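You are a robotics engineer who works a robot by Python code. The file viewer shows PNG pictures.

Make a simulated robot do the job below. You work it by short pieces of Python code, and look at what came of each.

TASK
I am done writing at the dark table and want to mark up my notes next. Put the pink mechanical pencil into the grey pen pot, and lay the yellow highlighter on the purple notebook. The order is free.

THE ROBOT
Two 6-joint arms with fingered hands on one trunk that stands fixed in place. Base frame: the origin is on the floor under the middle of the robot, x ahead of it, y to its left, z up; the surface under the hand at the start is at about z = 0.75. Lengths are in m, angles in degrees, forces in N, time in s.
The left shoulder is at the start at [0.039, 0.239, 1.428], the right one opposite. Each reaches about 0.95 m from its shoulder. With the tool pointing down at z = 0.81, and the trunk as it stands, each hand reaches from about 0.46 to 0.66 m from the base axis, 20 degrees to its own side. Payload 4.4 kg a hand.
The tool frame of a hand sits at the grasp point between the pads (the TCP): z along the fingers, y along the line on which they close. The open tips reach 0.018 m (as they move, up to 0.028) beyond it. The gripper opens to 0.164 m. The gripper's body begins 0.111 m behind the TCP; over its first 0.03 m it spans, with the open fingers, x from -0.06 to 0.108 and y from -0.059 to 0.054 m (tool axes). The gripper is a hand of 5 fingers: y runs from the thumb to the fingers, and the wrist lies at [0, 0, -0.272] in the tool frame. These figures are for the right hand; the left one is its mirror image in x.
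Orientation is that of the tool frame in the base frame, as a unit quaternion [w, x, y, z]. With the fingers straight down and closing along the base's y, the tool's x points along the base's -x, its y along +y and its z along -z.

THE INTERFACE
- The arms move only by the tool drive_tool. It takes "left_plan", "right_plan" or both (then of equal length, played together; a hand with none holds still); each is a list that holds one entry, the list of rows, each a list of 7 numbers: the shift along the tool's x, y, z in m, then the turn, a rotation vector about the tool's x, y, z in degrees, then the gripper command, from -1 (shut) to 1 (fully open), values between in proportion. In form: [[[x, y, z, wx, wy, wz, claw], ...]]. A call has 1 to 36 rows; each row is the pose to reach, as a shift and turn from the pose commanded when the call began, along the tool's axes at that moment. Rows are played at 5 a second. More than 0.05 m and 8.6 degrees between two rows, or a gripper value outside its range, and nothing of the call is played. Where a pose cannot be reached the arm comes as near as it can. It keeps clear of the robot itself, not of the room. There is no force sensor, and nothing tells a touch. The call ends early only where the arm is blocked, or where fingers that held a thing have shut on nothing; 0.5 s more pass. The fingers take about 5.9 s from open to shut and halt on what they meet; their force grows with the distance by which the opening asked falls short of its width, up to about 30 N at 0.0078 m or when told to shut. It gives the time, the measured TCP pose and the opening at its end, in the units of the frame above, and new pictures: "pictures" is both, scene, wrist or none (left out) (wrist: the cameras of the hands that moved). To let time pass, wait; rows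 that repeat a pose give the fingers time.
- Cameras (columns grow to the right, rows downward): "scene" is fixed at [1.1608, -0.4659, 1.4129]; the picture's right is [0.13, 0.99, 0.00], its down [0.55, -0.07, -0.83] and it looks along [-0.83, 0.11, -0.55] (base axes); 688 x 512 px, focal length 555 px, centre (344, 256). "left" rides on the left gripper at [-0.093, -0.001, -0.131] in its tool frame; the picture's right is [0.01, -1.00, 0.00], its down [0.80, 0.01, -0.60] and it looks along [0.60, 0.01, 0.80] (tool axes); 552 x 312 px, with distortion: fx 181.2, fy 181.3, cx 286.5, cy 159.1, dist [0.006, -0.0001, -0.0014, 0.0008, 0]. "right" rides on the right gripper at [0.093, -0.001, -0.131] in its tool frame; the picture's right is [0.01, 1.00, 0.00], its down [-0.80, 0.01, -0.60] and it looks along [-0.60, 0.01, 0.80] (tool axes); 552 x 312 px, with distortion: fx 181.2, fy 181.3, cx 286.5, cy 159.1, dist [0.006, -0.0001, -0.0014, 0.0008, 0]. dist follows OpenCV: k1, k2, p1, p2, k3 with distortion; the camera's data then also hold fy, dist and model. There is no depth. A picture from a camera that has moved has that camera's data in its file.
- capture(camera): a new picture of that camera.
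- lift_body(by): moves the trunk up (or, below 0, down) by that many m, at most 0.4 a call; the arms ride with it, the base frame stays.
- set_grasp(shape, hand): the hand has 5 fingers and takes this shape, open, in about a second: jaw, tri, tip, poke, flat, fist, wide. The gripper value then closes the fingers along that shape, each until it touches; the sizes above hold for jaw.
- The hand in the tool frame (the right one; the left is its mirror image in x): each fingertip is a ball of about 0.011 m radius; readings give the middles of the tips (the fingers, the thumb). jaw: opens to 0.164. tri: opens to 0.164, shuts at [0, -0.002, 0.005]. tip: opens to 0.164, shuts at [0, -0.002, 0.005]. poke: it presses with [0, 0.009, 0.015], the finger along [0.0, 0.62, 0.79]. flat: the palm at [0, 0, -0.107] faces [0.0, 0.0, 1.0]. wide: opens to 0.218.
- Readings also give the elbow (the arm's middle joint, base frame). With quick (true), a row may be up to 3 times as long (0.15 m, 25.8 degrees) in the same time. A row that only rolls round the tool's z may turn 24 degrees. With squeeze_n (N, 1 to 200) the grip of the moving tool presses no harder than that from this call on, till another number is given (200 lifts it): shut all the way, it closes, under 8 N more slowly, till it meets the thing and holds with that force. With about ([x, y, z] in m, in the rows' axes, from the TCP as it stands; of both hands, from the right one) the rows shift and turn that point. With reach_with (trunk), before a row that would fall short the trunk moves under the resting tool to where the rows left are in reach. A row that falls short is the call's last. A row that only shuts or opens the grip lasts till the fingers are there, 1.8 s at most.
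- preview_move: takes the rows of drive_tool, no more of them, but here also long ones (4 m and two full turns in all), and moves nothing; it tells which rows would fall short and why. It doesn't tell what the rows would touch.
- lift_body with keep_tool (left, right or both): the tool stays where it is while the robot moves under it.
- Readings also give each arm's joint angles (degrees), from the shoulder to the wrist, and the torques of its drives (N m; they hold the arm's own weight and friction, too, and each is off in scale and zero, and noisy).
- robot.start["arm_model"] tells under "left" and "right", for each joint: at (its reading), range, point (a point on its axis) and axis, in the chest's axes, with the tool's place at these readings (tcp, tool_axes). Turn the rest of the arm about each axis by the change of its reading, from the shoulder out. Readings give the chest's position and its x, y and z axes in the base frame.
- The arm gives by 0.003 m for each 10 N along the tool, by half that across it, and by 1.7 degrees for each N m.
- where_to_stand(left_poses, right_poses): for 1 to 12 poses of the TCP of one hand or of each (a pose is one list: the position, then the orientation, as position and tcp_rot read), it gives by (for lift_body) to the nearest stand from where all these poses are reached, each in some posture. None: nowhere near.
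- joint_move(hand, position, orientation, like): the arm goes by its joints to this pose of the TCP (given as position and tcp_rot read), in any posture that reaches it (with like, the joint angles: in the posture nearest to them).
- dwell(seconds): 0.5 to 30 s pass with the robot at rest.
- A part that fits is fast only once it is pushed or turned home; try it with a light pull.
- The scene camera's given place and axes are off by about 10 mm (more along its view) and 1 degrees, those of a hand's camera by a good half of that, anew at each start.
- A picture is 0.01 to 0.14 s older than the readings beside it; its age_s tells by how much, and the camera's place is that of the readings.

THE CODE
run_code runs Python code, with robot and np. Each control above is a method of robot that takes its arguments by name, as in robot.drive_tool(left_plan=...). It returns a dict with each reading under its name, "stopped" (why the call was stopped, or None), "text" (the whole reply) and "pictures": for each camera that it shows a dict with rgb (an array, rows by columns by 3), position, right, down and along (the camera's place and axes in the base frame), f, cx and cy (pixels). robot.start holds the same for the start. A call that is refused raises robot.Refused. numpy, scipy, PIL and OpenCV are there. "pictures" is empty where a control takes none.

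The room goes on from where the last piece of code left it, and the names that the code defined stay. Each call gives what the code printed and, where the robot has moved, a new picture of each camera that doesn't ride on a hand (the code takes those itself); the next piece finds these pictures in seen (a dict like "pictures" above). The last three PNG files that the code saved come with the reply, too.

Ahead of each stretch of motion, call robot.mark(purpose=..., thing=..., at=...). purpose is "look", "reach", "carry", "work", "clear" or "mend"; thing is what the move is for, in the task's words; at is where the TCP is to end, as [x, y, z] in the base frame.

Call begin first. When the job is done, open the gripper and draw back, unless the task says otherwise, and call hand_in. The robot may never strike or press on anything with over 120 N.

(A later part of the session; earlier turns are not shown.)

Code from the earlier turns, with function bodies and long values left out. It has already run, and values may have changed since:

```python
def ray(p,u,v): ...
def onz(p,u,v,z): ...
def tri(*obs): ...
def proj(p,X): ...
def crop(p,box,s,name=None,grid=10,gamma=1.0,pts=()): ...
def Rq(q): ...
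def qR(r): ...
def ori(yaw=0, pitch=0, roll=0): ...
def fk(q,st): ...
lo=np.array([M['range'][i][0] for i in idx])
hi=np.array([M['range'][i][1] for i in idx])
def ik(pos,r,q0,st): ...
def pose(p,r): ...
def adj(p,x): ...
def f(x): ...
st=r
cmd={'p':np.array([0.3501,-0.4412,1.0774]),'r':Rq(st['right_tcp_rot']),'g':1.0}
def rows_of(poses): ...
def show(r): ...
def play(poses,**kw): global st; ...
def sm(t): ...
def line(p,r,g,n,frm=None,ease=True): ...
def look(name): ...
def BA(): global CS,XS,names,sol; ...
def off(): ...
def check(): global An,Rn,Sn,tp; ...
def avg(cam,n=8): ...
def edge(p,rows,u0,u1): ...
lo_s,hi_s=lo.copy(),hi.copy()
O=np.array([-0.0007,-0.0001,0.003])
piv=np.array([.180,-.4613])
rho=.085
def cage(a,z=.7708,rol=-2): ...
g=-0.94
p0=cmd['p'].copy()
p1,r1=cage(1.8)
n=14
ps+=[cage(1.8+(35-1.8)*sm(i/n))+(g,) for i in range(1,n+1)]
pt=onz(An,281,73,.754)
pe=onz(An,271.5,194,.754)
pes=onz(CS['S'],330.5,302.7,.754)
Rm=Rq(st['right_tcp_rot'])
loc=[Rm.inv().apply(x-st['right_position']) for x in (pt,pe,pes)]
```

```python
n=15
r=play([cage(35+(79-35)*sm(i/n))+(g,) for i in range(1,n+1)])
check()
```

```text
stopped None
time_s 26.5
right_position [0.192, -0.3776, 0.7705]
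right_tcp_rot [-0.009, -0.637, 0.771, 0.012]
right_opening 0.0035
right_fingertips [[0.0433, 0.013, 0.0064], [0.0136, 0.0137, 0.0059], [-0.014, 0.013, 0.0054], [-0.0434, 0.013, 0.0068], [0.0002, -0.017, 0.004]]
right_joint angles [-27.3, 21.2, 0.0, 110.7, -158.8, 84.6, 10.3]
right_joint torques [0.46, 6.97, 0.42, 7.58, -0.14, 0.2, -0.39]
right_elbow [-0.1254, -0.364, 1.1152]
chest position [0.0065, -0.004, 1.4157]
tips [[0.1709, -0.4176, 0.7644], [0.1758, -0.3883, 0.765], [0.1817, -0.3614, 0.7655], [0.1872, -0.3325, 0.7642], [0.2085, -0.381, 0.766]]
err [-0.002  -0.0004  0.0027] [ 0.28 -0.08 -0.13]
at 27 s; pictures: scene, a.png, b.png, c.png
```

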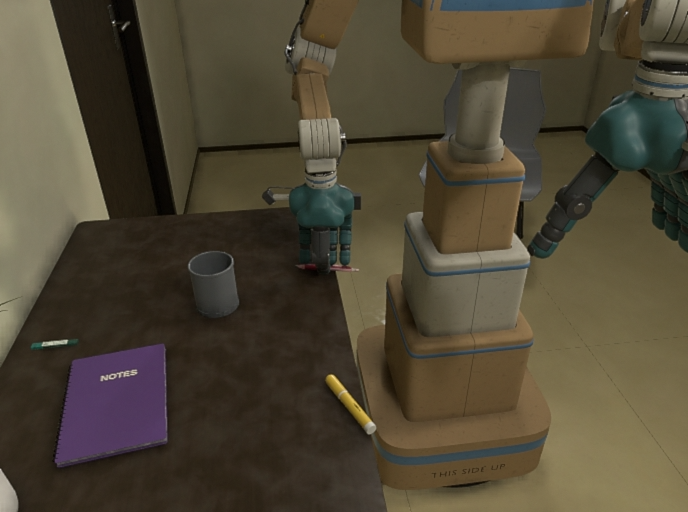

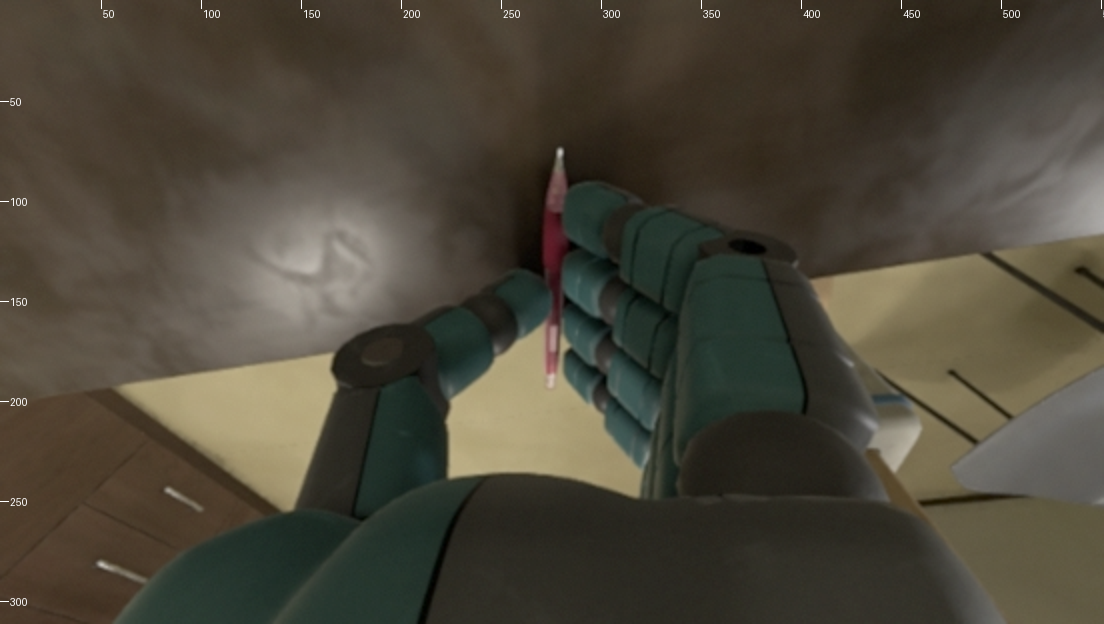

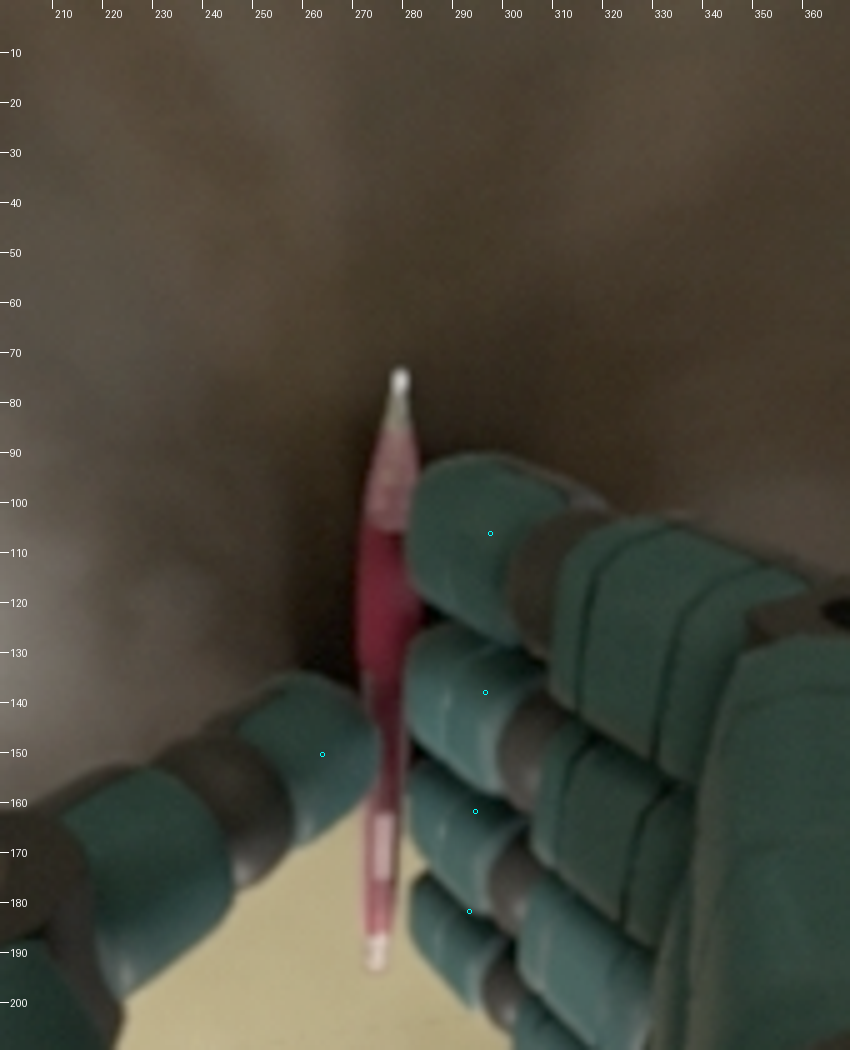

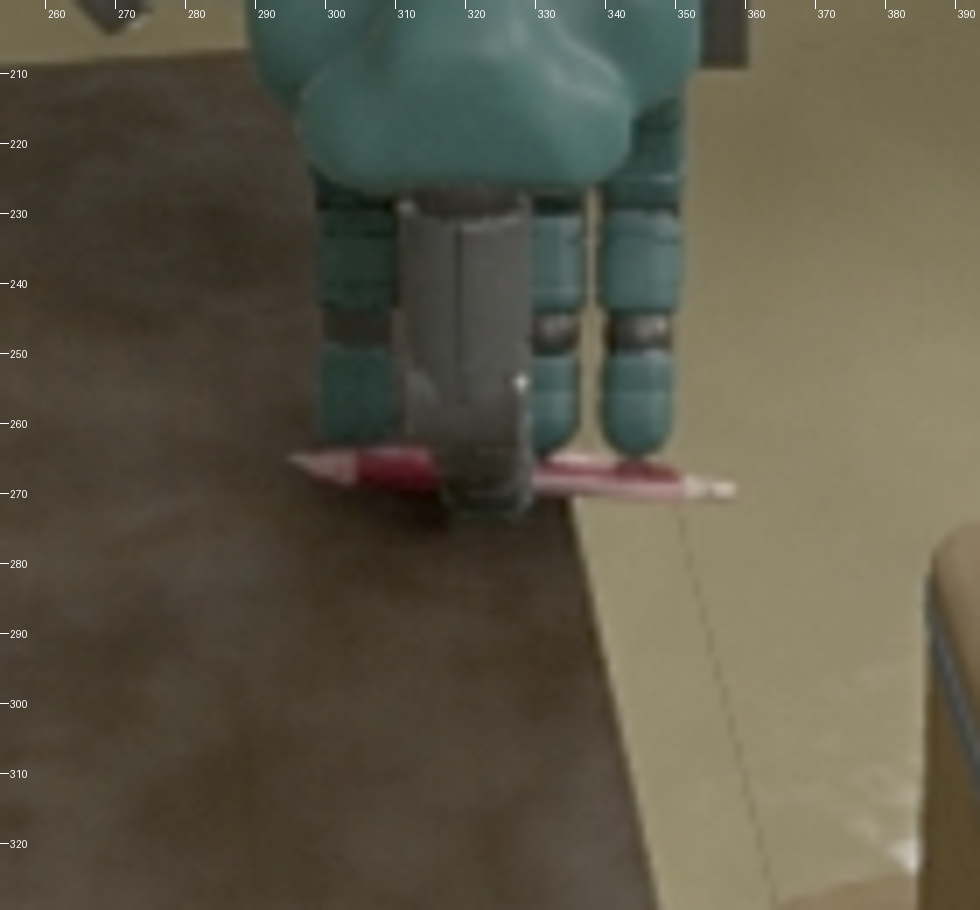

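```python
pt=onz(An,279.7,73,.754);pe=onz(An,275,193.3,.754);pes=onz(CS['S'],358.7,269.4,.754);pts_=onz(CS['S'],294,265,.754)
print(pt,pe,pts_,pes,np.degrees(np.arctan2(*(pe-pt)[1::-1])))
print('edge',onz(An,100,185,.749),onz(An,480,127.5,.749),onz(CS['S'],335.2,271,.749))
print([proj(CS['S'],t) for t in tp])
YE=-.3555;ZT=.75
def tipsw(p,rr,w):
    F=[[x,.011+w/2,.0065] for x in (.043,.014,-.014,-.043)]
    th=[[0,-.014-w/2-k*.0068,.003-k*.0068] for k in range(7)]
    return rr.apply(F)+p,rr.apply(th)+p
def dtab(X): return np.hypot(np.maximum(X[...,1]-YE,0),np.maximum(X[...,2]-ZT,0))
a=77.;d=np.array([np.cos(np.radians(a)),np.sin(np.radians(a)),0])
C0=np.array(st['right_position'])+Rq(st['right_tcp_rot']).apply([0,-.002,.0155]);C0[2]=.755
Q=C0+d*((YE+.0240-C0[1])/d[1]);print('Q',Q,'to end',(pe-Q)@d)
def gpose(Q,a,pit=2,rol=-21,zq=.0085):
    rr=ori(a,pit,rol);return Q-rr.apply([0,-.0007,zq]),rr
pG,rG=gpose(Q,a)
pS=cmd['p']+O;path=[]
n=16
for i in range(1,n+1):
    t=i/n
    s1=sm(np.clip((t-.12)/.6,0,1));s2=sm(np.clip((t-.3)/.7,0,1))
    w=.005+(.022-.005)*min(1,t/.25)
    rr=ori(79+(a-79)*s1,2*s2,-2-19*s2)
    # point that rides on the pencil's axis
    zq=.0155+.005*sm(min(1,t/.4))-.012*sm(np.clip((t-.62)/.38,0,1))
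    c=C0+(Q-C0)*s1
    p=c-rr.apply([0,-.002+.0013*s2,zq])
    F,th=tipsw(p,rr,w)
    dp=lambda X:np.linalg.norm(np.cross(X-Q,d),axis=-1)
    print(i,p.round(4),'F',(dtab(F)-.013).round(4),'th',(dtab(th)[[0,2,4,6]]-.0145).round(4),'pen',(dp(F).min()-.016).round(4),(dp(th).min()-.019).round(4))
    path.append((p-O,rr,w/.082-1))
print(pS,ik(pG,rG,st['right_joint angles'],st))
print(robot.preview_move(right_plan=[rows_of(path)])['text'])
```

```text
[ 0.1811 -0.4428  0.754 ] [ 0.2138 -0.3072  0.754 ] [ 0.1749 -0.4405  0.754 ] [ 0.211  -0.3068  0.754 ] 76.42560763394036
edge [ 0.4192 -0.357   0.749 ] [-0.0061 -0.3565  0.749 ] [ 0.2026 -0.3556  0.749 ]
[array([304.3337, 258.9836]), array([318.2502, 258.9319]), array([331.161 , 259.2382]), array([344.9934, 260.1038]), array([323.285 , 266.8863])]
Q [ 0.2042 -0.3315  0.755 ] to end 0.025865011145470674
1 [ 0.1921 -0.3776  0.7709] F [0.0019 0.0019 0.0019 0.0145] th [0.0027 0.0159 0.029  0.0421] pen 0.0026 0.002
2 [ 0.1921 -0.3776  0.7717] F [0.0028 0.0028 0.0028 0.0154] th [0.0035 0.0166 0.0297 0.0428] pen 0.0049 0.0042
3 [ 0.1925 -0.376   0.7728] F [0.004  0.004  0.004  0.0177] th [0.0045 0.0176 0.0308 0.0439] pen 0.0073 0.0066
4 [ 0.1935 -0.372   0.774 ] F [0.0052 0.0052 0.0053 0.0221] th [0.0056 0.0187 0.0318 0.045 ] pen 0.0099 0.009
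5 [ 0.1948 -0.3664  0.7749] F [0.0062 0.0062 0.0076 0.0276] th [0.0066 0.0197 0.0328 0.0459] pen 0.0105 0.0095
6 [ 0.1967 -0.3596  0.7755] F [0.0071 0.007  0.0115 0.034 ] th [0.0069 0.0198 0.0328 0.0458] pen 0.011 0.0099
7 [ 0.1989 -0.3525  0.7756] F [0.0077 0.0076 0.0166 0.0408] th [0.0064 0.019  0.0317 0.0443] pen 0.0112 0.01
8 [ 0.2013 -0.3456  0.7756] F [0.0086 0.0084 0.0225 0.0475] th [0.0061 0.0178 0.0299 0.0421] pen 0.0114 0.0101
9 [ 0.2037 -0.3395  0.7755] F [0.0096 0.0105 0.028  0.0535] th [0.0073 0.017  0.0279 0.0393] pen 0.0113 0.0102
10 [ 0.2058 -0.3348  0.7754] F [0.0107 0.0132 0.0325 0.0582] th [0.009  0.0166 0.0261 0.0364] pen 0.0109 0.0104
11 [ 0.2073 -0.3322  0.7743] F [0.0108 0.0145 0.0347 0.0607] th [0.0092 0.0151 0.0232 0.0324] pen 0.0101 0.0099
12 [ 0.2078 -0.3319  0.7719] F [0.0096 0.0136 0.0344 0.0605] th [0.0074 0.0118 0.0187 0.027 ] pen 0.0088 0.0088
13 [ 0.2077 -0.3319  0.769 ] F [0.0077 0.012  0.0335 0.06  ] th [0.0056 0.0082 0.0139 0.0213] pen 0.0075 0.0076
14 [ 0.2073 -0.3318  0.7661] F [0.0057 0.0104 0.0327 0.0595] th [0.0044 0.0053 0.0097 0.0163] pen 0.0067 0.0067
15 [ 0.2068 -0.3318  0.764 ] F [0.0041 0.0092 0.0322 0.0592] th [0.004  0.0034 0.0069 0.0128] pen 0.0063 0.0061
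16 [ 0.2066 -0.3318  0.7632] F [0.0035 0.0088 0.032  0.0591] th [0.0039 0.0028 0.0058 0.0114] pen 0.0062 0.0059
[ 0.1933 -0.3773  0.7708] (array([ -10.3877,   14.0677,    0.    ,   95.1324, -163.5309,  106.0585,   11.759 ]), np.float64(5.316196598864587e-07))
every row is in reach
right fingertips at the last pose, as now bent (base frame): [[0.183, -0.37, 0.763], [0.189, -0.342, 0.762], [0.196, -0.315, 0.761], [0.202, -0.287, 0.76], [0.22, -0.335, 0.753]]
at 27 s; pictures: scene
```

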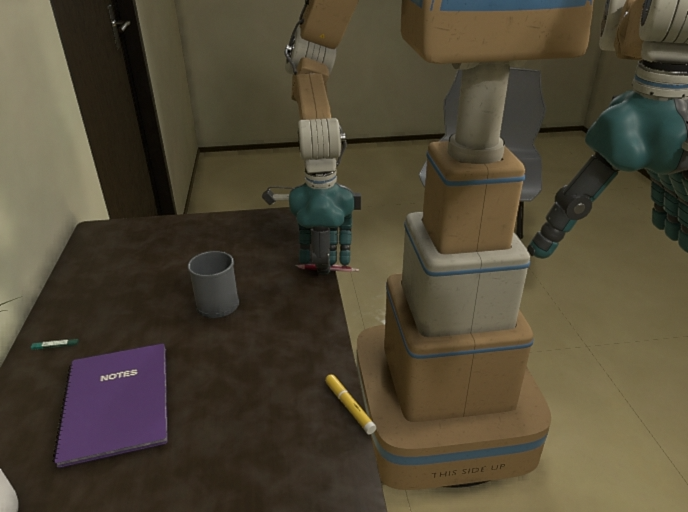

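```python
Q=C0+d*((YE+.0232-C0[1])/d[1])
robot.mark(purpose='reach',thing='pink mechanical pencil',at=list(map(float,gpose(Q,a,1)[0])))
path=[];n=13
for i in range(1,n+1):
    t=i/n
    s1=sm(np.clip((t-.2)/.8,0,1));s2=sm(np.clip((t-.35)/.65,0,1))
    w=.005+(.024-.005)*min(1,t/.33)
    rr=ori(79+(a-79)*s1,.5*s2,-2-17*s2)
    zq=.0155+.005*sm(min(1,t/.5))
    c=C0+(Q-C0)*s1
    p=c-rr.apply([0,-.002+.0013*s2,zq]);F,th=tipsw(p,rr,w)
    print(ik(p,rr,st['right_joint angles'],st)[0][4].round(1),(dtab(th).min()-.0145).round(4),end='; ')
    path.append((p-O,rr,w/.082-1))
pv=robot.preview_move(right_plan=[rows_of(path)])['text'];print(pv)
assert pv.startswith('every')
r=play(path);check()
```

```text
-158.3 0.0027; -158.2 0.0035; -158.2 0.0045; -158.5 0.0055; -159.1 0.0064; -159.6 0.0065; -160.1 0.0056; -160.5 0.0043; -160.7 0.003; -160.8 0.0032; -160.8 0.0047; -160.8 0.0062; -160.7 0.0068; every row is in reach
right fingertips at the last pose, as now bent (base frame): [[0.186, -0.372, 0.773], [0.193, -0.344, 0.773], [0.199, -0.317, 0.772], [0.206, -0.288, 0.772], [0.224, -0.337, 0.765]]
stopped None
time_s 30.1
right_position [0.2095, -0.333, 0.7734]
right_tcp_rot [-0.106, -0.616, 0.771, 0.124]
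right_opening 0.0235
right_fingertips [[0.0431, 0.023, 0.0069], [0.0141, 0.0236, 0.0067], [-0.013, 0.0225, 0.0063], [-0.0431, 0.0218, 0.0072], [0.0, -0.0257, 0.0034]]
right_joint angles [-13.0, 15.1, 0.0, 100.7, -161.6, 105.9, 12.2]
right_joint torques [6.7, 5.13, 0.49, 7.67, -0.28, 0.88, -0.31]
right_elbow [-0.034, -0.3342, 1.0778]
chest position [0.0079, -0.0036, 1.4152]
tips [[0.1766, -0.3698, 0.7747], [0.1825, -0.3414, 0.7748], [0.1896, -0.3152, 0.7745], [0.1965, -0.2859, 0.7731], [0.2321, -0.3382, 0.7619]]
err [-0.0011  0.0004  0.0018] [ 0.24  0.22 -0.29]
at 30 s; pictures: scene, a.png, b.png, c.png
```

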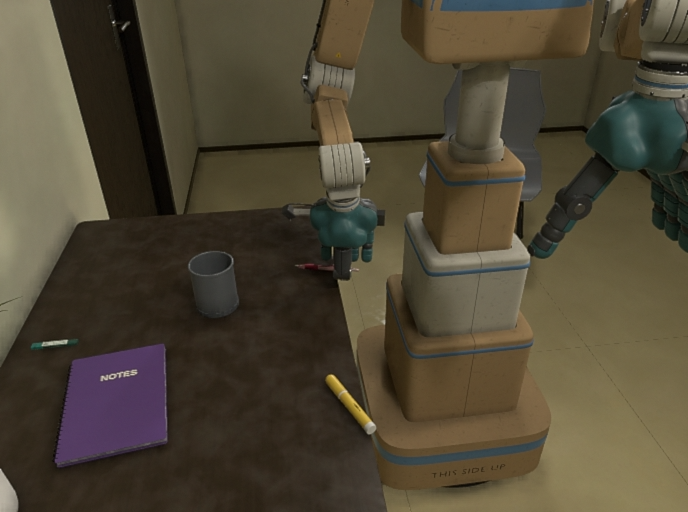

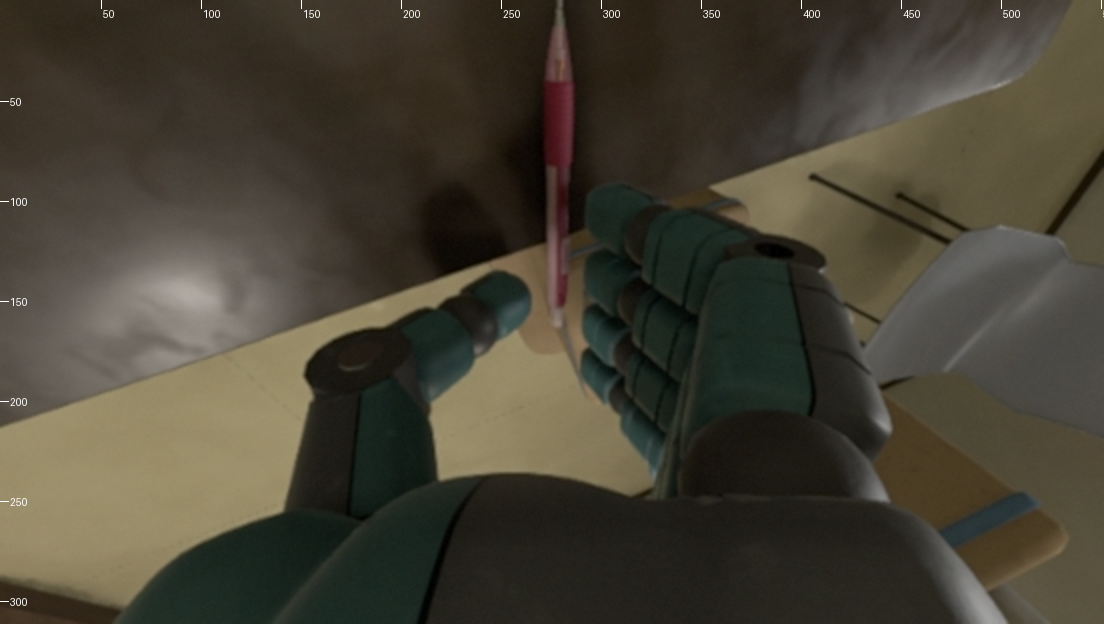

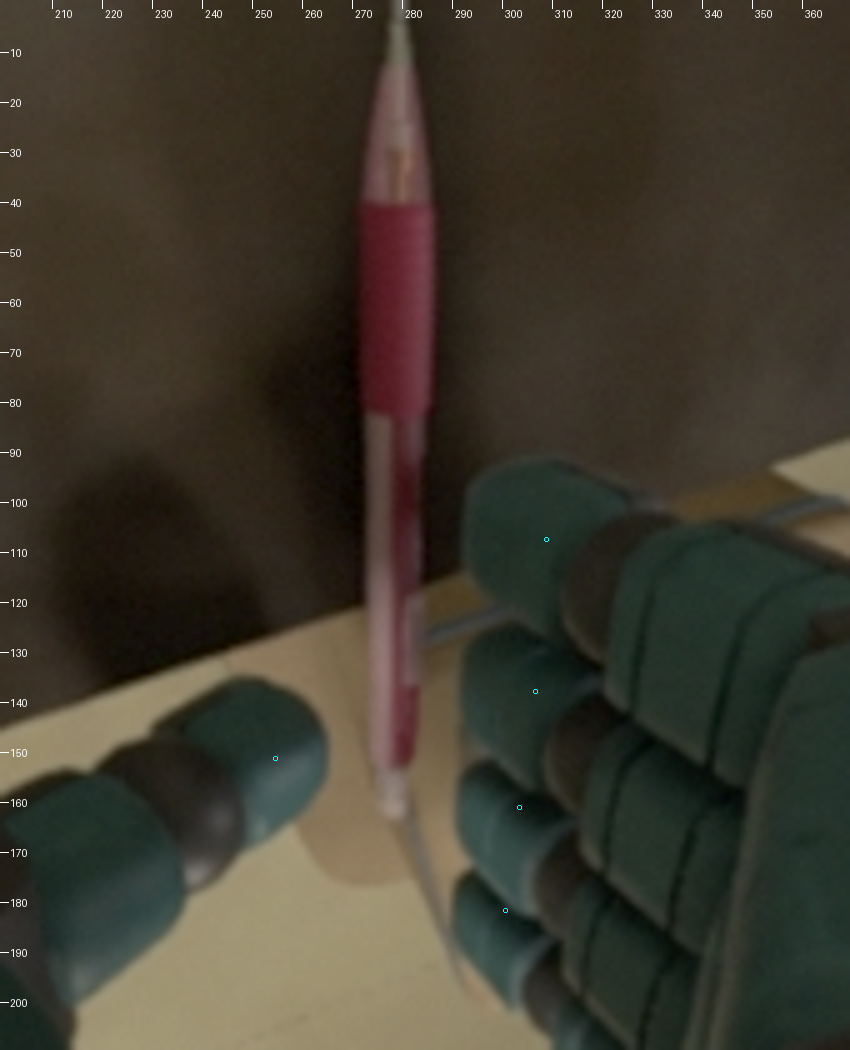

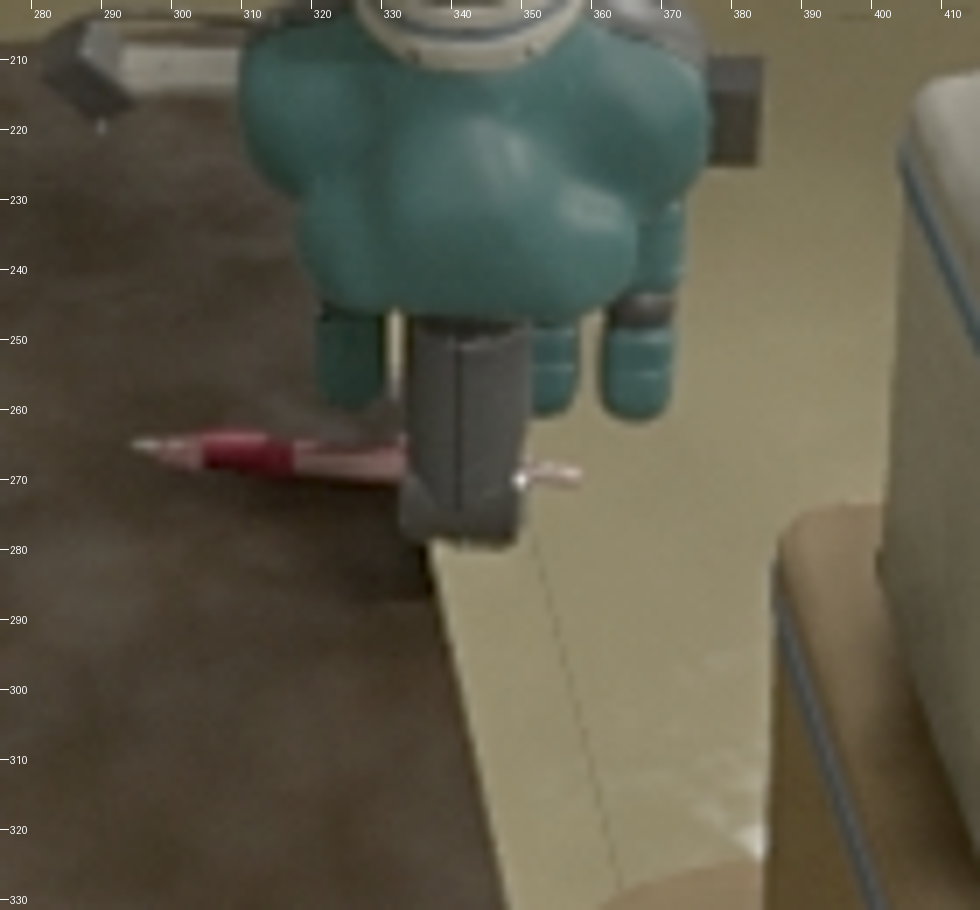

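```python
O=np.array([-0.001,0.0002,0.0022])
pG,rG=gpose(Q,a,1,-21,.0080)
r=play(line(pG-O,rG,.017/.082-1,5));check()
```

```text
stopped None
time_s 31.5
right_position [0.2067, -0.3352, 0.7629]
right_tcp_rot [-0.117, -0.611, 0.771, 0.137]
right_opening 0.018
right_fingertips [[0.0428, 0.02, 0.0063], [0.0141, 0.0202, 0.0059], [-0.0139, 0.0196, 0.0054], [-0.0431, 0.02, 0.0059], [-0.0001, -0.0216, 0.0031]]
right_joint angles [-11.8, 14.7, 0.0, 97.1, -161.9, 105.7, 11.9]
right_joint torques [6.83, 6.02, 0.41, 7.81, -0.24, 0.9, -0.34]
right_elbow [-0.0278, -0.3301, 1.0761]
chest position [0.008, -0.0036, 1.4152]
tips [[0.1766, -0.3721, 0.7646], [0.1831, -0.3442, 0.7647], [0.1901, -0.3171, 0.7646], [0.1962, -0.2885, 0.7639], [0.2253, -0.3396, 0.7524]]
err [-0.0005 -0.0023  0.0024] [ 0.26 -0.26 -0.02]
at 31 s; pictures: scene, a.png, b.png, c.png
```

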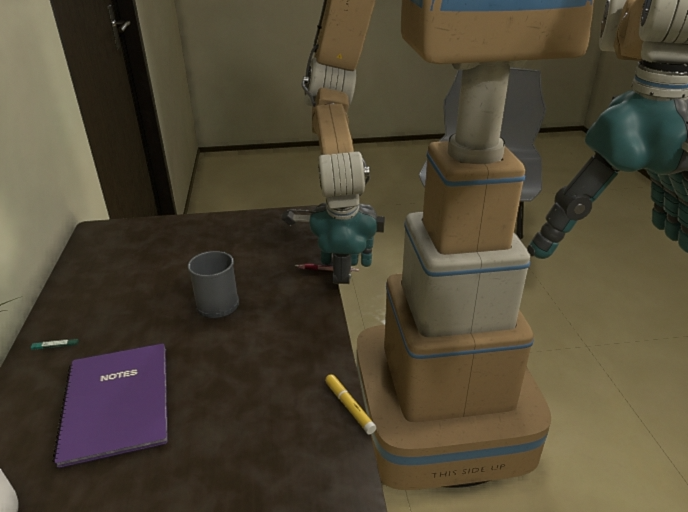

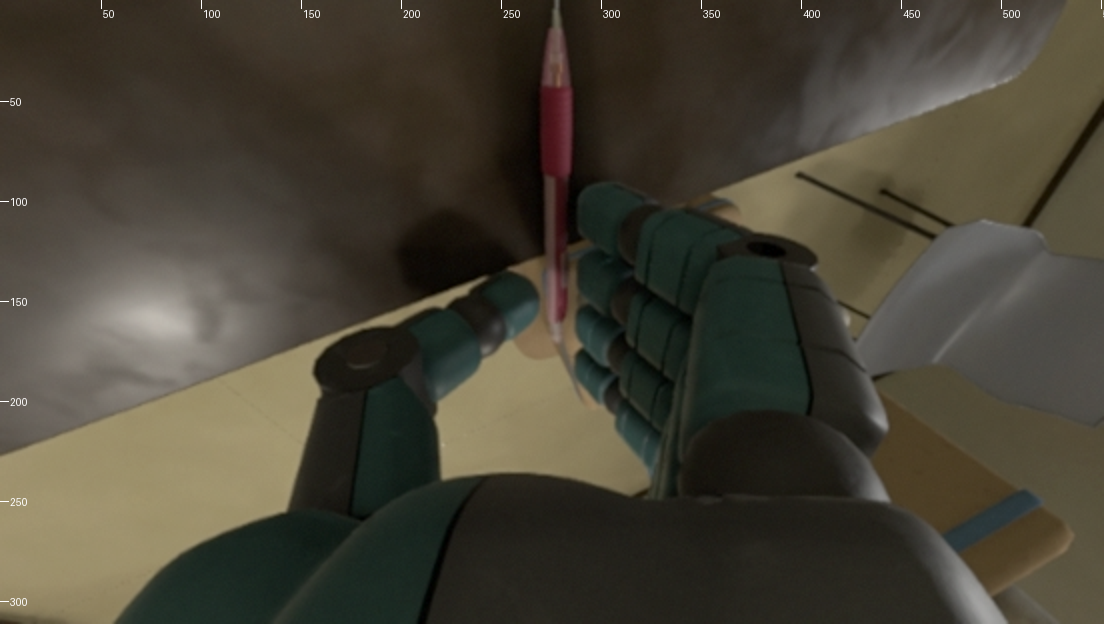

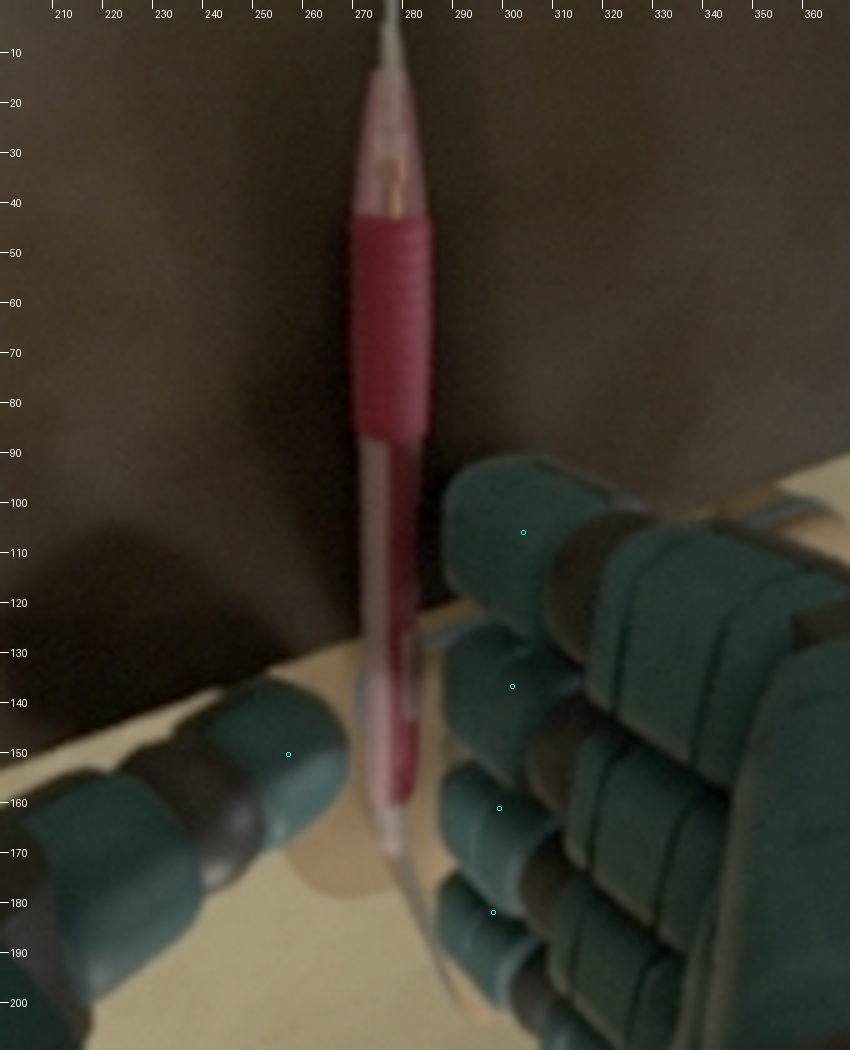

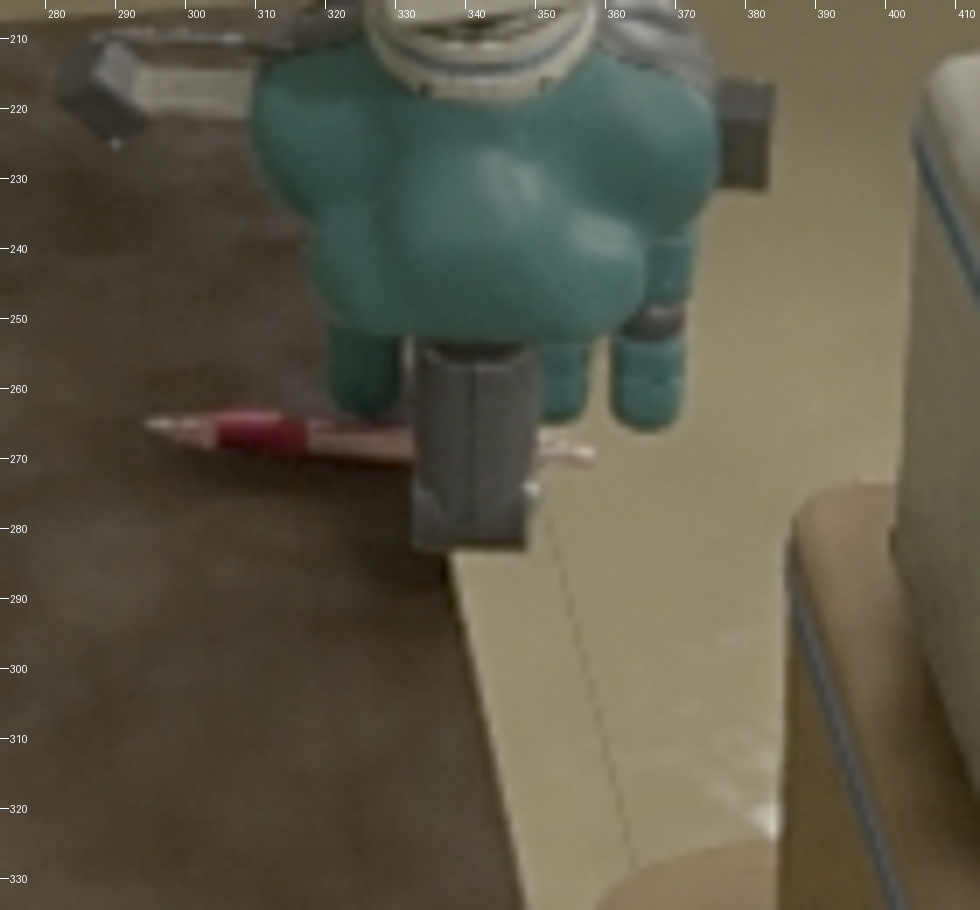

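```python
p1=cmd['p']+[0,.0007,-.0008]
r=play([(p1,cmd['r'],cmd['g']),(p1,cmd['r'],-1.0)],squeeze_n=6);check()
```

```text
stopped None
time_s 33.0
right_position [0.2053, -0.3327, 0.7634]
right_tcp_rot [-0.119, -0.611, 0.771, 0.136]
right_opening 0.0027
right_fingertips [[0.043, 0.0132, 0.0071], [0.0151, 0.0135, 0.0068], [-0.0148, 0.0127, 0.0072], [-0.0429, 0.0128, 0.0065], [-0.0002, -0.017, 0.0041]]
right_joint angles [-11.9, 14.5, 0.0, 97.2, -162.2, 105.8, 11.9]
right_joint torques [8.02, 5.5, 0.26, 7.04, -0.31, 0.57, -0.29]
right_elbow [-0.0284, -0.3333, 1.0756]
chest position [0.0078, -0.0033, 1.4153]
tips [[0.1811, -0.3713, 0.7622], [0.1872, -0.344, 0.7621], [0.1946, -0.3151, 0.7609], [0.2011, -0.2877, 0.7611], [0.2194, -0.3359, 0.7535]]
err [-0.0019 -0.0005  0.0037] [ 0.2  -0.02  0.02]
at 33 s; pictures: scene, a.png, b.png, c.png
```

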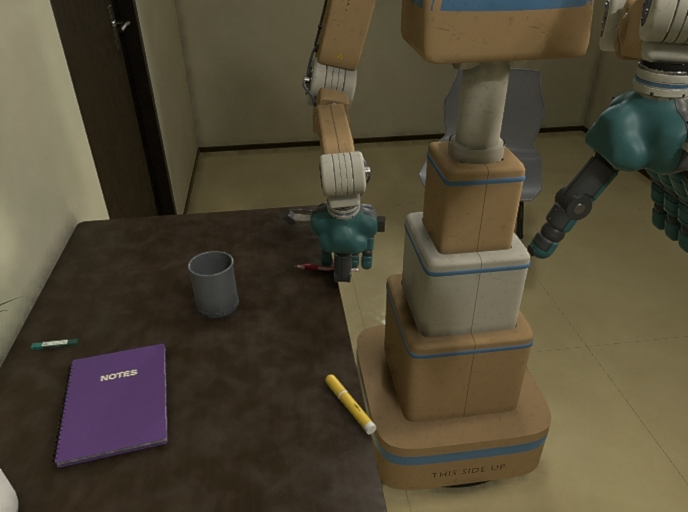

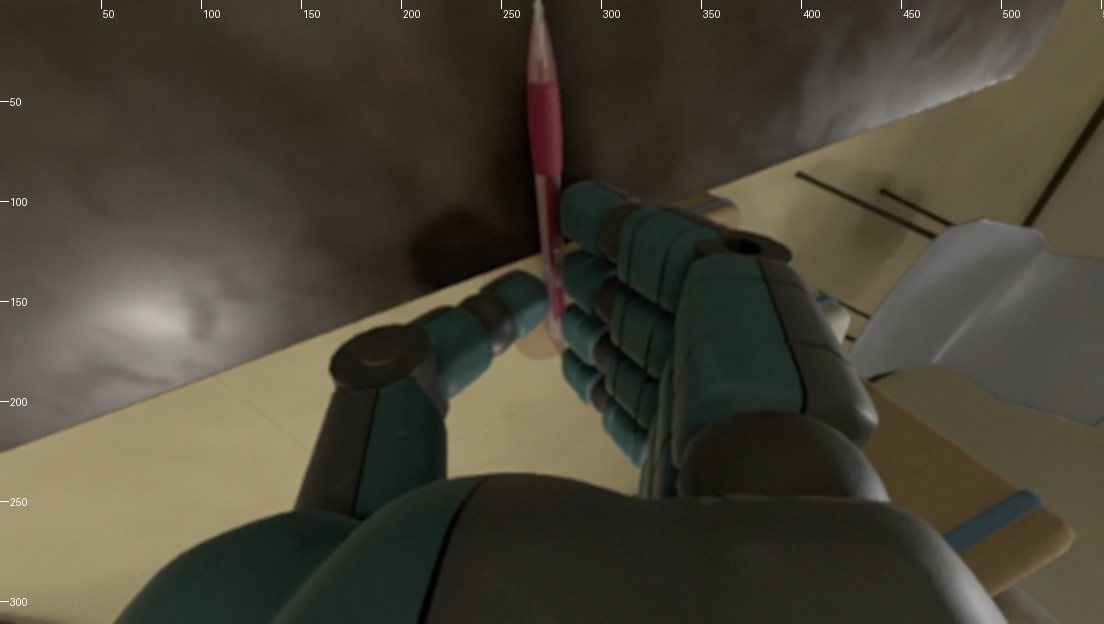

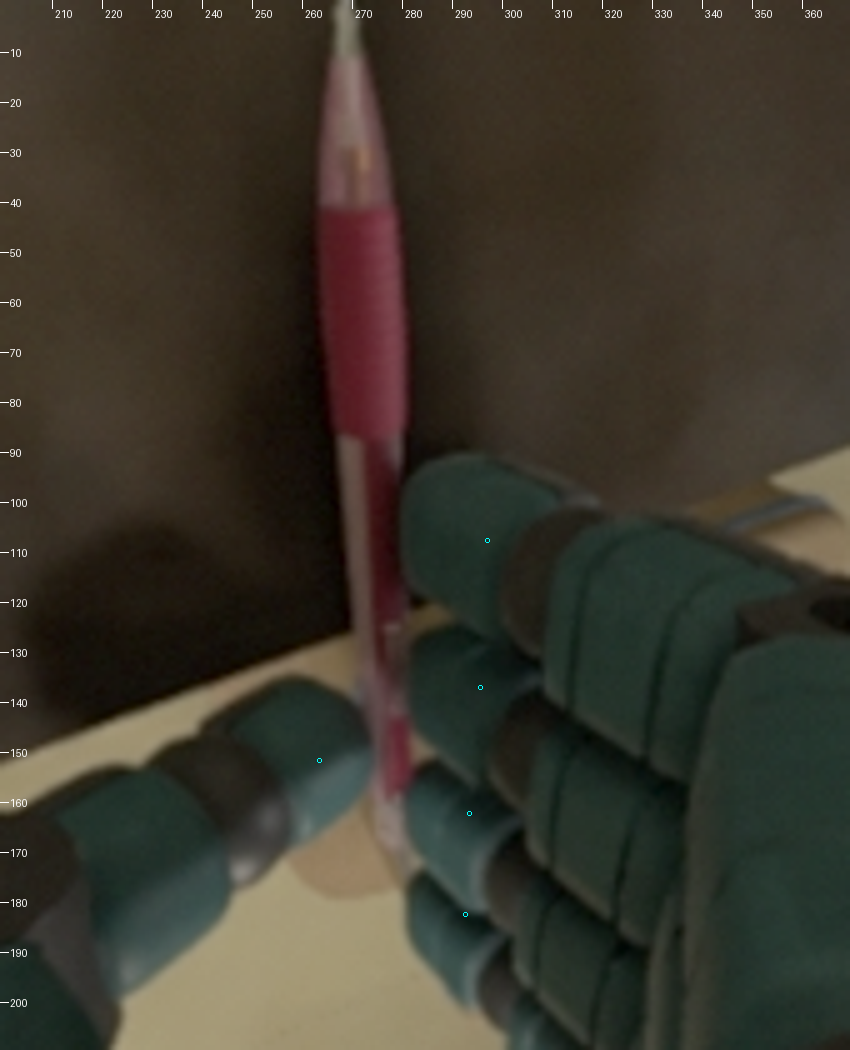

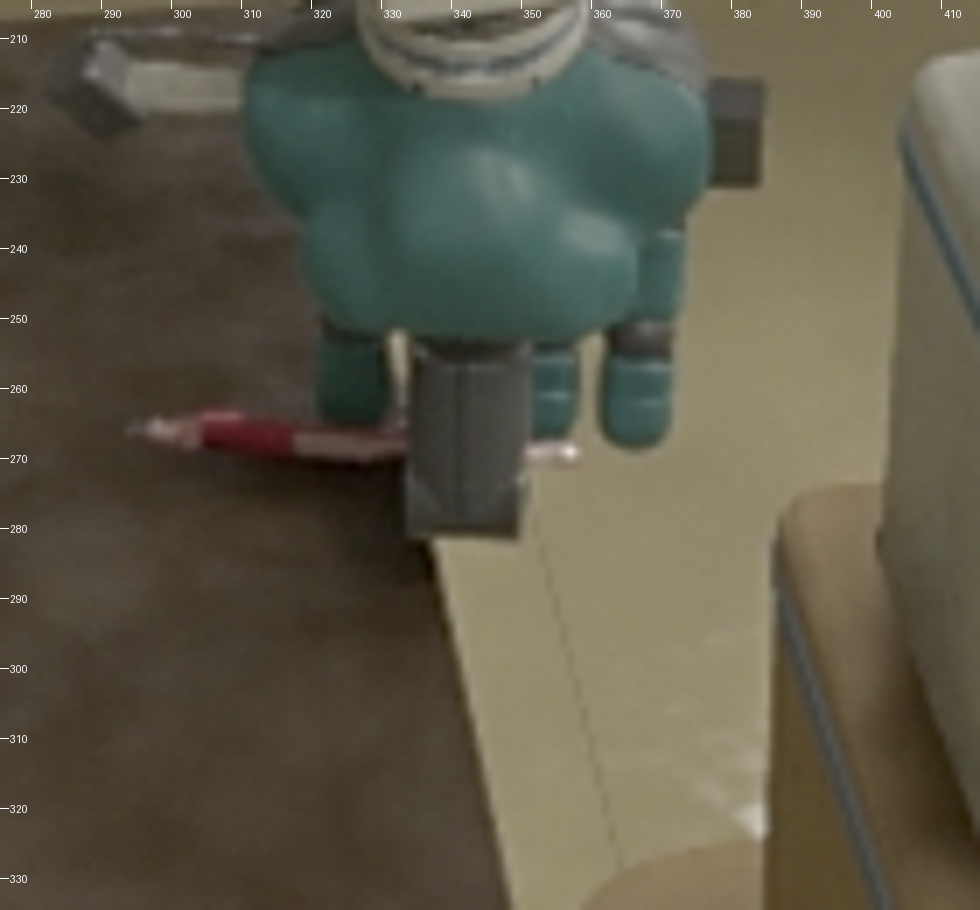

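```python
robot.mark(purpose='carry',thing='pink mechanical pencil',at=[0.295,-0.595,0.90])
Rg=Rn
p0=cmd['p'].copy();ps=[];n=9
for i in range(1,n+1):
    t=i/n;s2=sm(np.clip((t-.35)/.65,0,1))
    ps.append((p0+np.array([0.004*s2,-.05*s2,.036*sm(t)]),ori(77-3*s2,1-2*sm(t),-21+7*s2),-1))
    F,th=tipsw(ps[-1][0]+O,ps[-1][1],.005);print((dtab(th).min()-.0145).round(4),end=' ')
pv=robot.preview_move(right_plan=[rows_of(ps)])['text'];print(pv)
assert pv.startswith('every')
r=play(ps);check()
```

```text
0.0056 0.0071 0.0093 0.0107 0.0115 0.0162 0.0215 0.0251 0.0265 every row is in reach
right fingertips at the last pose, as now bent (base frame): [[0.185, -0.419, 0.794], [0.193, -0.392, 0.794], [0.2, -0.365, 0.795], [0.208, -0.337, 0.795], [0.225, -0.386, 0.79]]
stopped None
time_s 35.1
right_position [0.2091, -0.382, 0.7987]
right_tcp_rot [-0.065, -0.596, 0.793, 0.104]
right_opening 0.0021
right_fingertips [[0.043, 0.0132, 0.0071], [0.0151, 0.0135, 0.0068], [-0.0148, 0.0127, 0.0072], [-0.0429, 0.0128, 0.0065], [-0.0002, -0.017, 0.0041]]
right_joint angles [-17.1, 26.8, 0.0, 105.5, -148.3, 100.1, 18.3]
right_joint torques [5.79, 8.84, 0.48, 7.85, -0.03, 0.56, -0.33]
right_elbow [-0.058, -0.3975, 1.1074]
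chest position [0.007, -0.0045, 1.4161]
tips [[0.1831, -0.4191, 0.7941], [0.1907, -0.3923, 0.7951], [0.1998, -0.3638, 0.7951], [0.2077, -0.3368, 0.7964], [0.2241, -0.386, 0.7906]]
err [-0.0021  0.0002  0.003 ] [-0.04 -0.26  0.24]
at 35 s; pictures: scene, a.png, b.png, c.png
```

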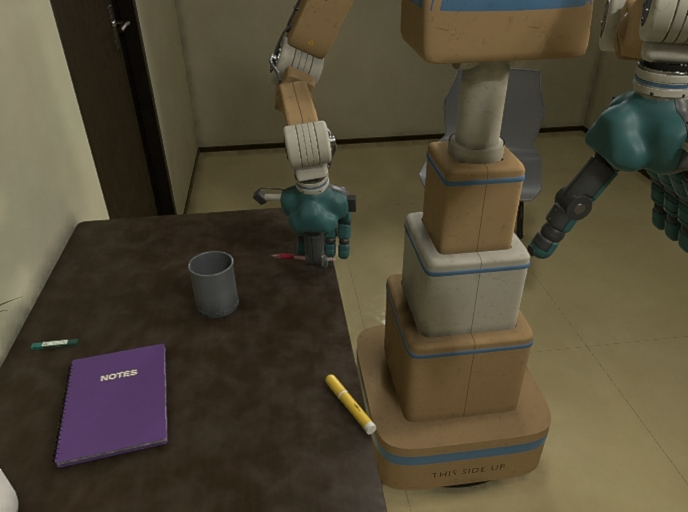

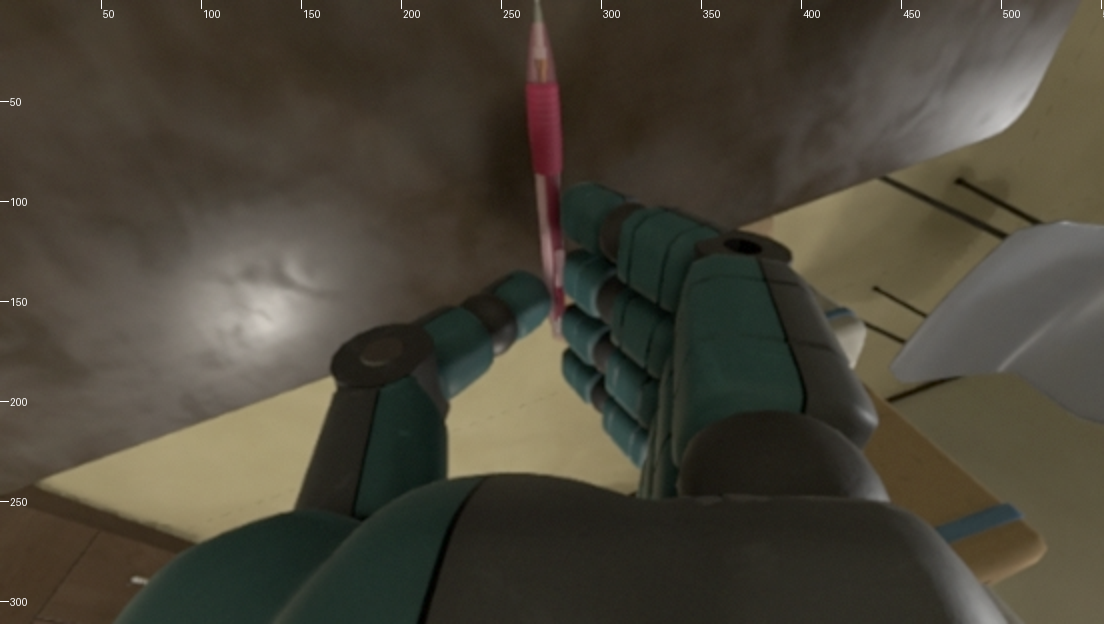

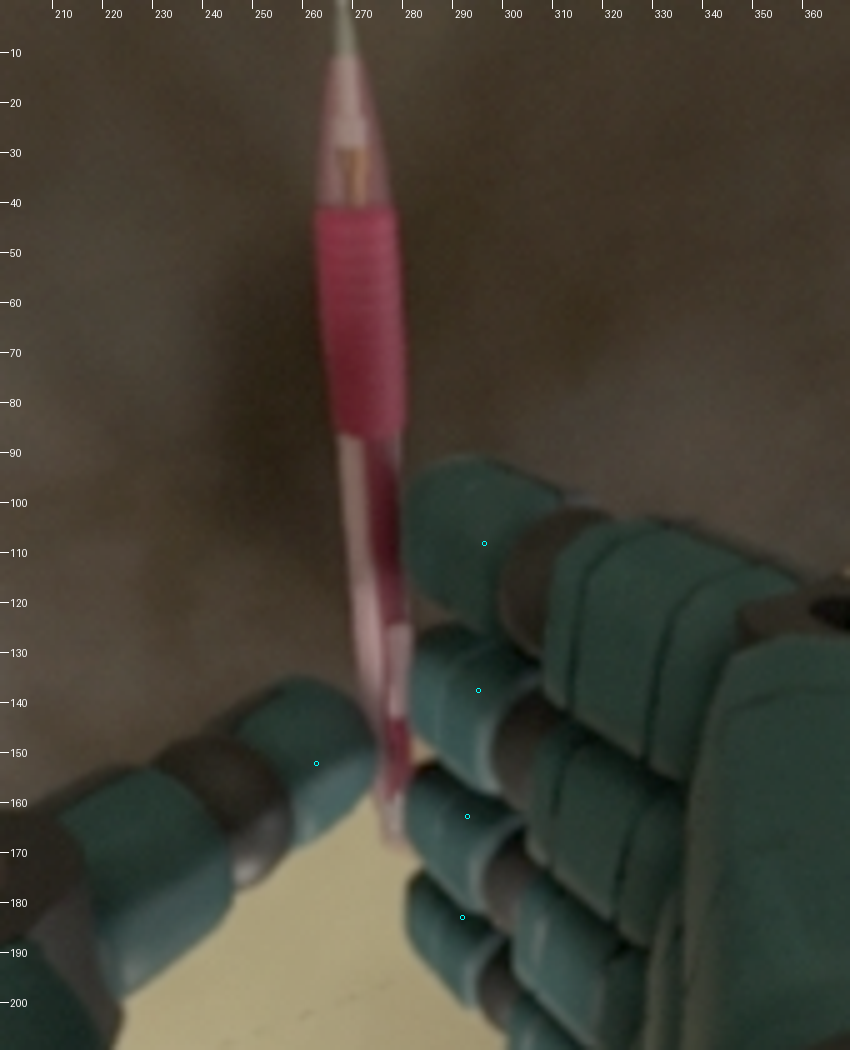

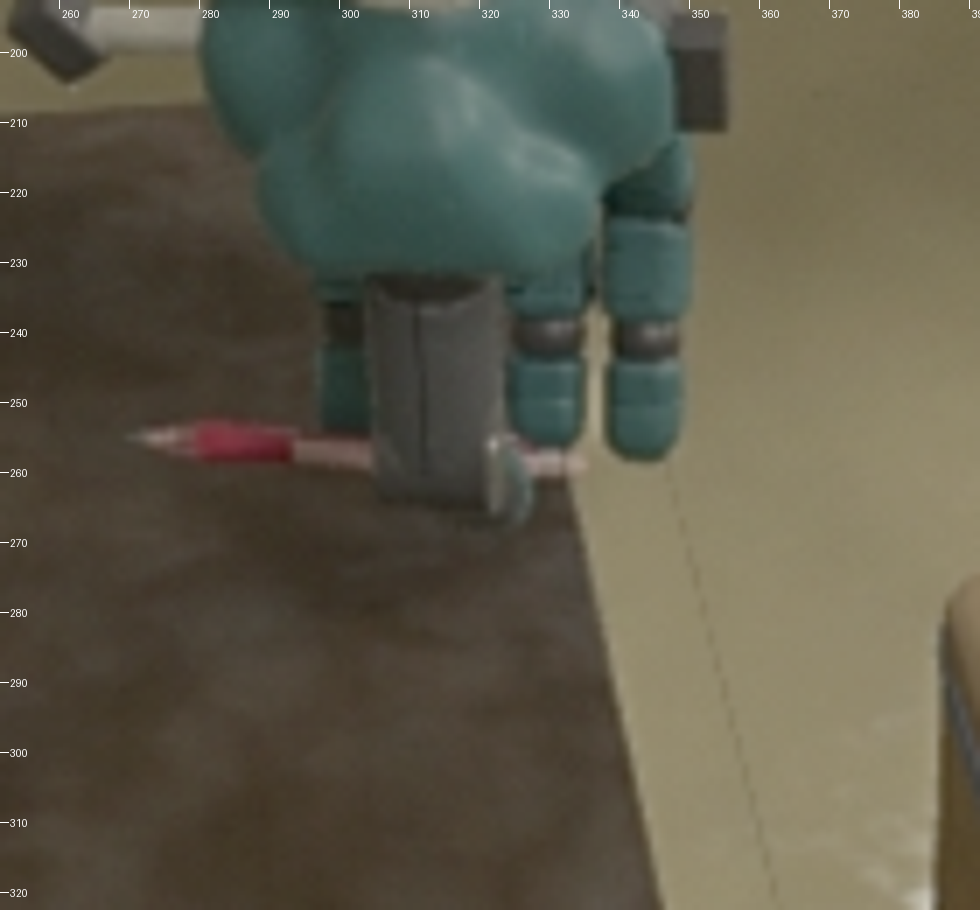

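```python
Rm=Rq(st['right_tcp_rot']);pp=np.array(st['right_position'])
Xc=tri((An,270.7,41),(CS['S'],278,255.2));Xe=tri((An,278.7,169),(CS['S'],333.8,258.8));print(Xc,Xe)
lc,le=Rm.inv().apply(Xc[0]-pp),Rm.inv().apply(Xe[0]-pp);ax=(lc-le)/np.linalg.norm(lc-le);ltip=le+.14*ax;print(lc,le,ax,ltip)
POT=np.array([.2816,-.5955,.848]);RP=.0395
def seg(a,b,r0,r1,n=8): return [np.r_[np.array(a)+(np.array(b)-a)*t,r0+(r1-r0)*t] for t in np.linspace(0,1,n)]
def handballs(w):
    B=[]
    for x in (.043,.014,-.014,-.043):
        t=np.array([x,.011+w/2,.0065]);k=np.array([x,.044+w/4,-.036]);b=np.array([x,.03,-.105])
        B+=seg(t,k,.012,.014)+seg(k,b,.018,.018)
    t=np.array([0,-.014-w/2,.003]);k=np.array([0,-.058-w/4,-.037]);b=np.array([0,-.045,-.105])
    B+=seg(t,k,.014,.016)+seg(k,b,.021,.02)
    B+=[np.array([.105,0,-.14,.028]),np.array([0,0,-.14,.075])]
    return np.array(B)
PB=np.array(seg(le,ltip,.006,.006,20))
def dpot(X):
    rr=np.hypot(X[:,0]-POT[0],X[:,1]-POT[1]);return np.hypot(rr-RP,np.maximum(X[:,2]-POT[2],0))-.002
def clear(p,r,B):
    X=r.apply(B[:,:3])+p;return (dpot(X)-B[:,3]).min(),(X[:,2]-B[:,3]).min()-ZT
HB=np.r_[handballs(.004),handballs(.02)]
for yaw,pit in [(20,-80),(20,-72),(25,-65)]:
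    rr=ori(yaw,pit);best=[]
    for dx in np.arange(-.01,.05,.004):
      for dy in np.arange(-.02,.03,.004):
        for h in np.arange(.075,.02,-.001):
            p=POT+[dx,dy,h]
            if clear(p,rr,HB)[0]<.006 or clear(p,rr,PB)[0]<.010: break
        if h<.074: best.append((round((rr.apply(ltip)+p)[2]+.001,4),round(dx,3),round(dy,3),round(h+.001,3)))
    best.sort();b=best[0];p=POT+b[1:];print(yaw,pit,best[:3],'tip',rr.apply(ltip)+p-POT,rr.apply(ax),ik(p,rr,[-22,51,0,48,-22,73,-37],st))
```

```text
(array([ 0.1893, -0.4708,  0.7916]), [0.0015, 0.0015]) (array([ 0.2162, -0.3589,  0.79  ]), [0.0009, 0.0009])
[ 0.0909 -0.007   0.0036] [-0.024  -0.0026  0.0088] [ 0.9982 -0.0385 -0.0455] [ 0.1158 -0.008   0.0025]
20 -80 [(np.float64(0.7936), np.float64(0.01), np.float64(-0.004), np.float64(0.06)), (np.float64(0.7936), np.float64(0.014), np.float64(0.0), np.float64(0.06)), (np.float64(0.7946), np.float64(0.002), np.float64(-0.004), np.float64(0.061))] tip [-0.0039 -0.0175 -0.0544] [-0.1918 -0.1108 -0.9752] (array([-22.9164,  46.6074,   0.    ,  47.6598, -10.943 ,  69.5321, -43.2722]), np.float64(2.3319653118666926e-10))
20 -72 [(np.float64(0.7921), np.float64(0.022), np.float64(0.0), np.float64(0.055)), (np.float64(0.7931), np.float64(0.022), np.float64(0.004), np.float64(0.056)), (np.float64(0.7931), np.float64(0.026), np.float64(0.0), np.float64(0.056))] tip [-0.0067 -0.0189 -0.0559] [-0.3173 -0.1565 -0.9353] (array([-27.3594,  49.9081,   0.    ,  59.3258, -14.6815,  56.6564, -38.0994]), np.float64(4.9400473996387395e-14))
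25 -65 [(np.float64(0.797), np.float64(0.03), np.float64(0.008), np.float64(0.055)), (np.float64(0.799), np.float64(0.026), np.float64(0.012), np.float64(0.057)), (np.float64(0.799), np.float64(0.034), np.float64(0.008), np.float64(0.057))] tip [-0.0089 -0.0189 -0.051 ] [-0.4034 -0.2306 -0.8855] (array([-27.765 ,  53.7427,   0.    ,  64.1172, -23.6145,  52.8697, -30.3134]), np.float64(4.979069114334411e-15))
at 35 s; pictures: none, as the robot has not moved
```

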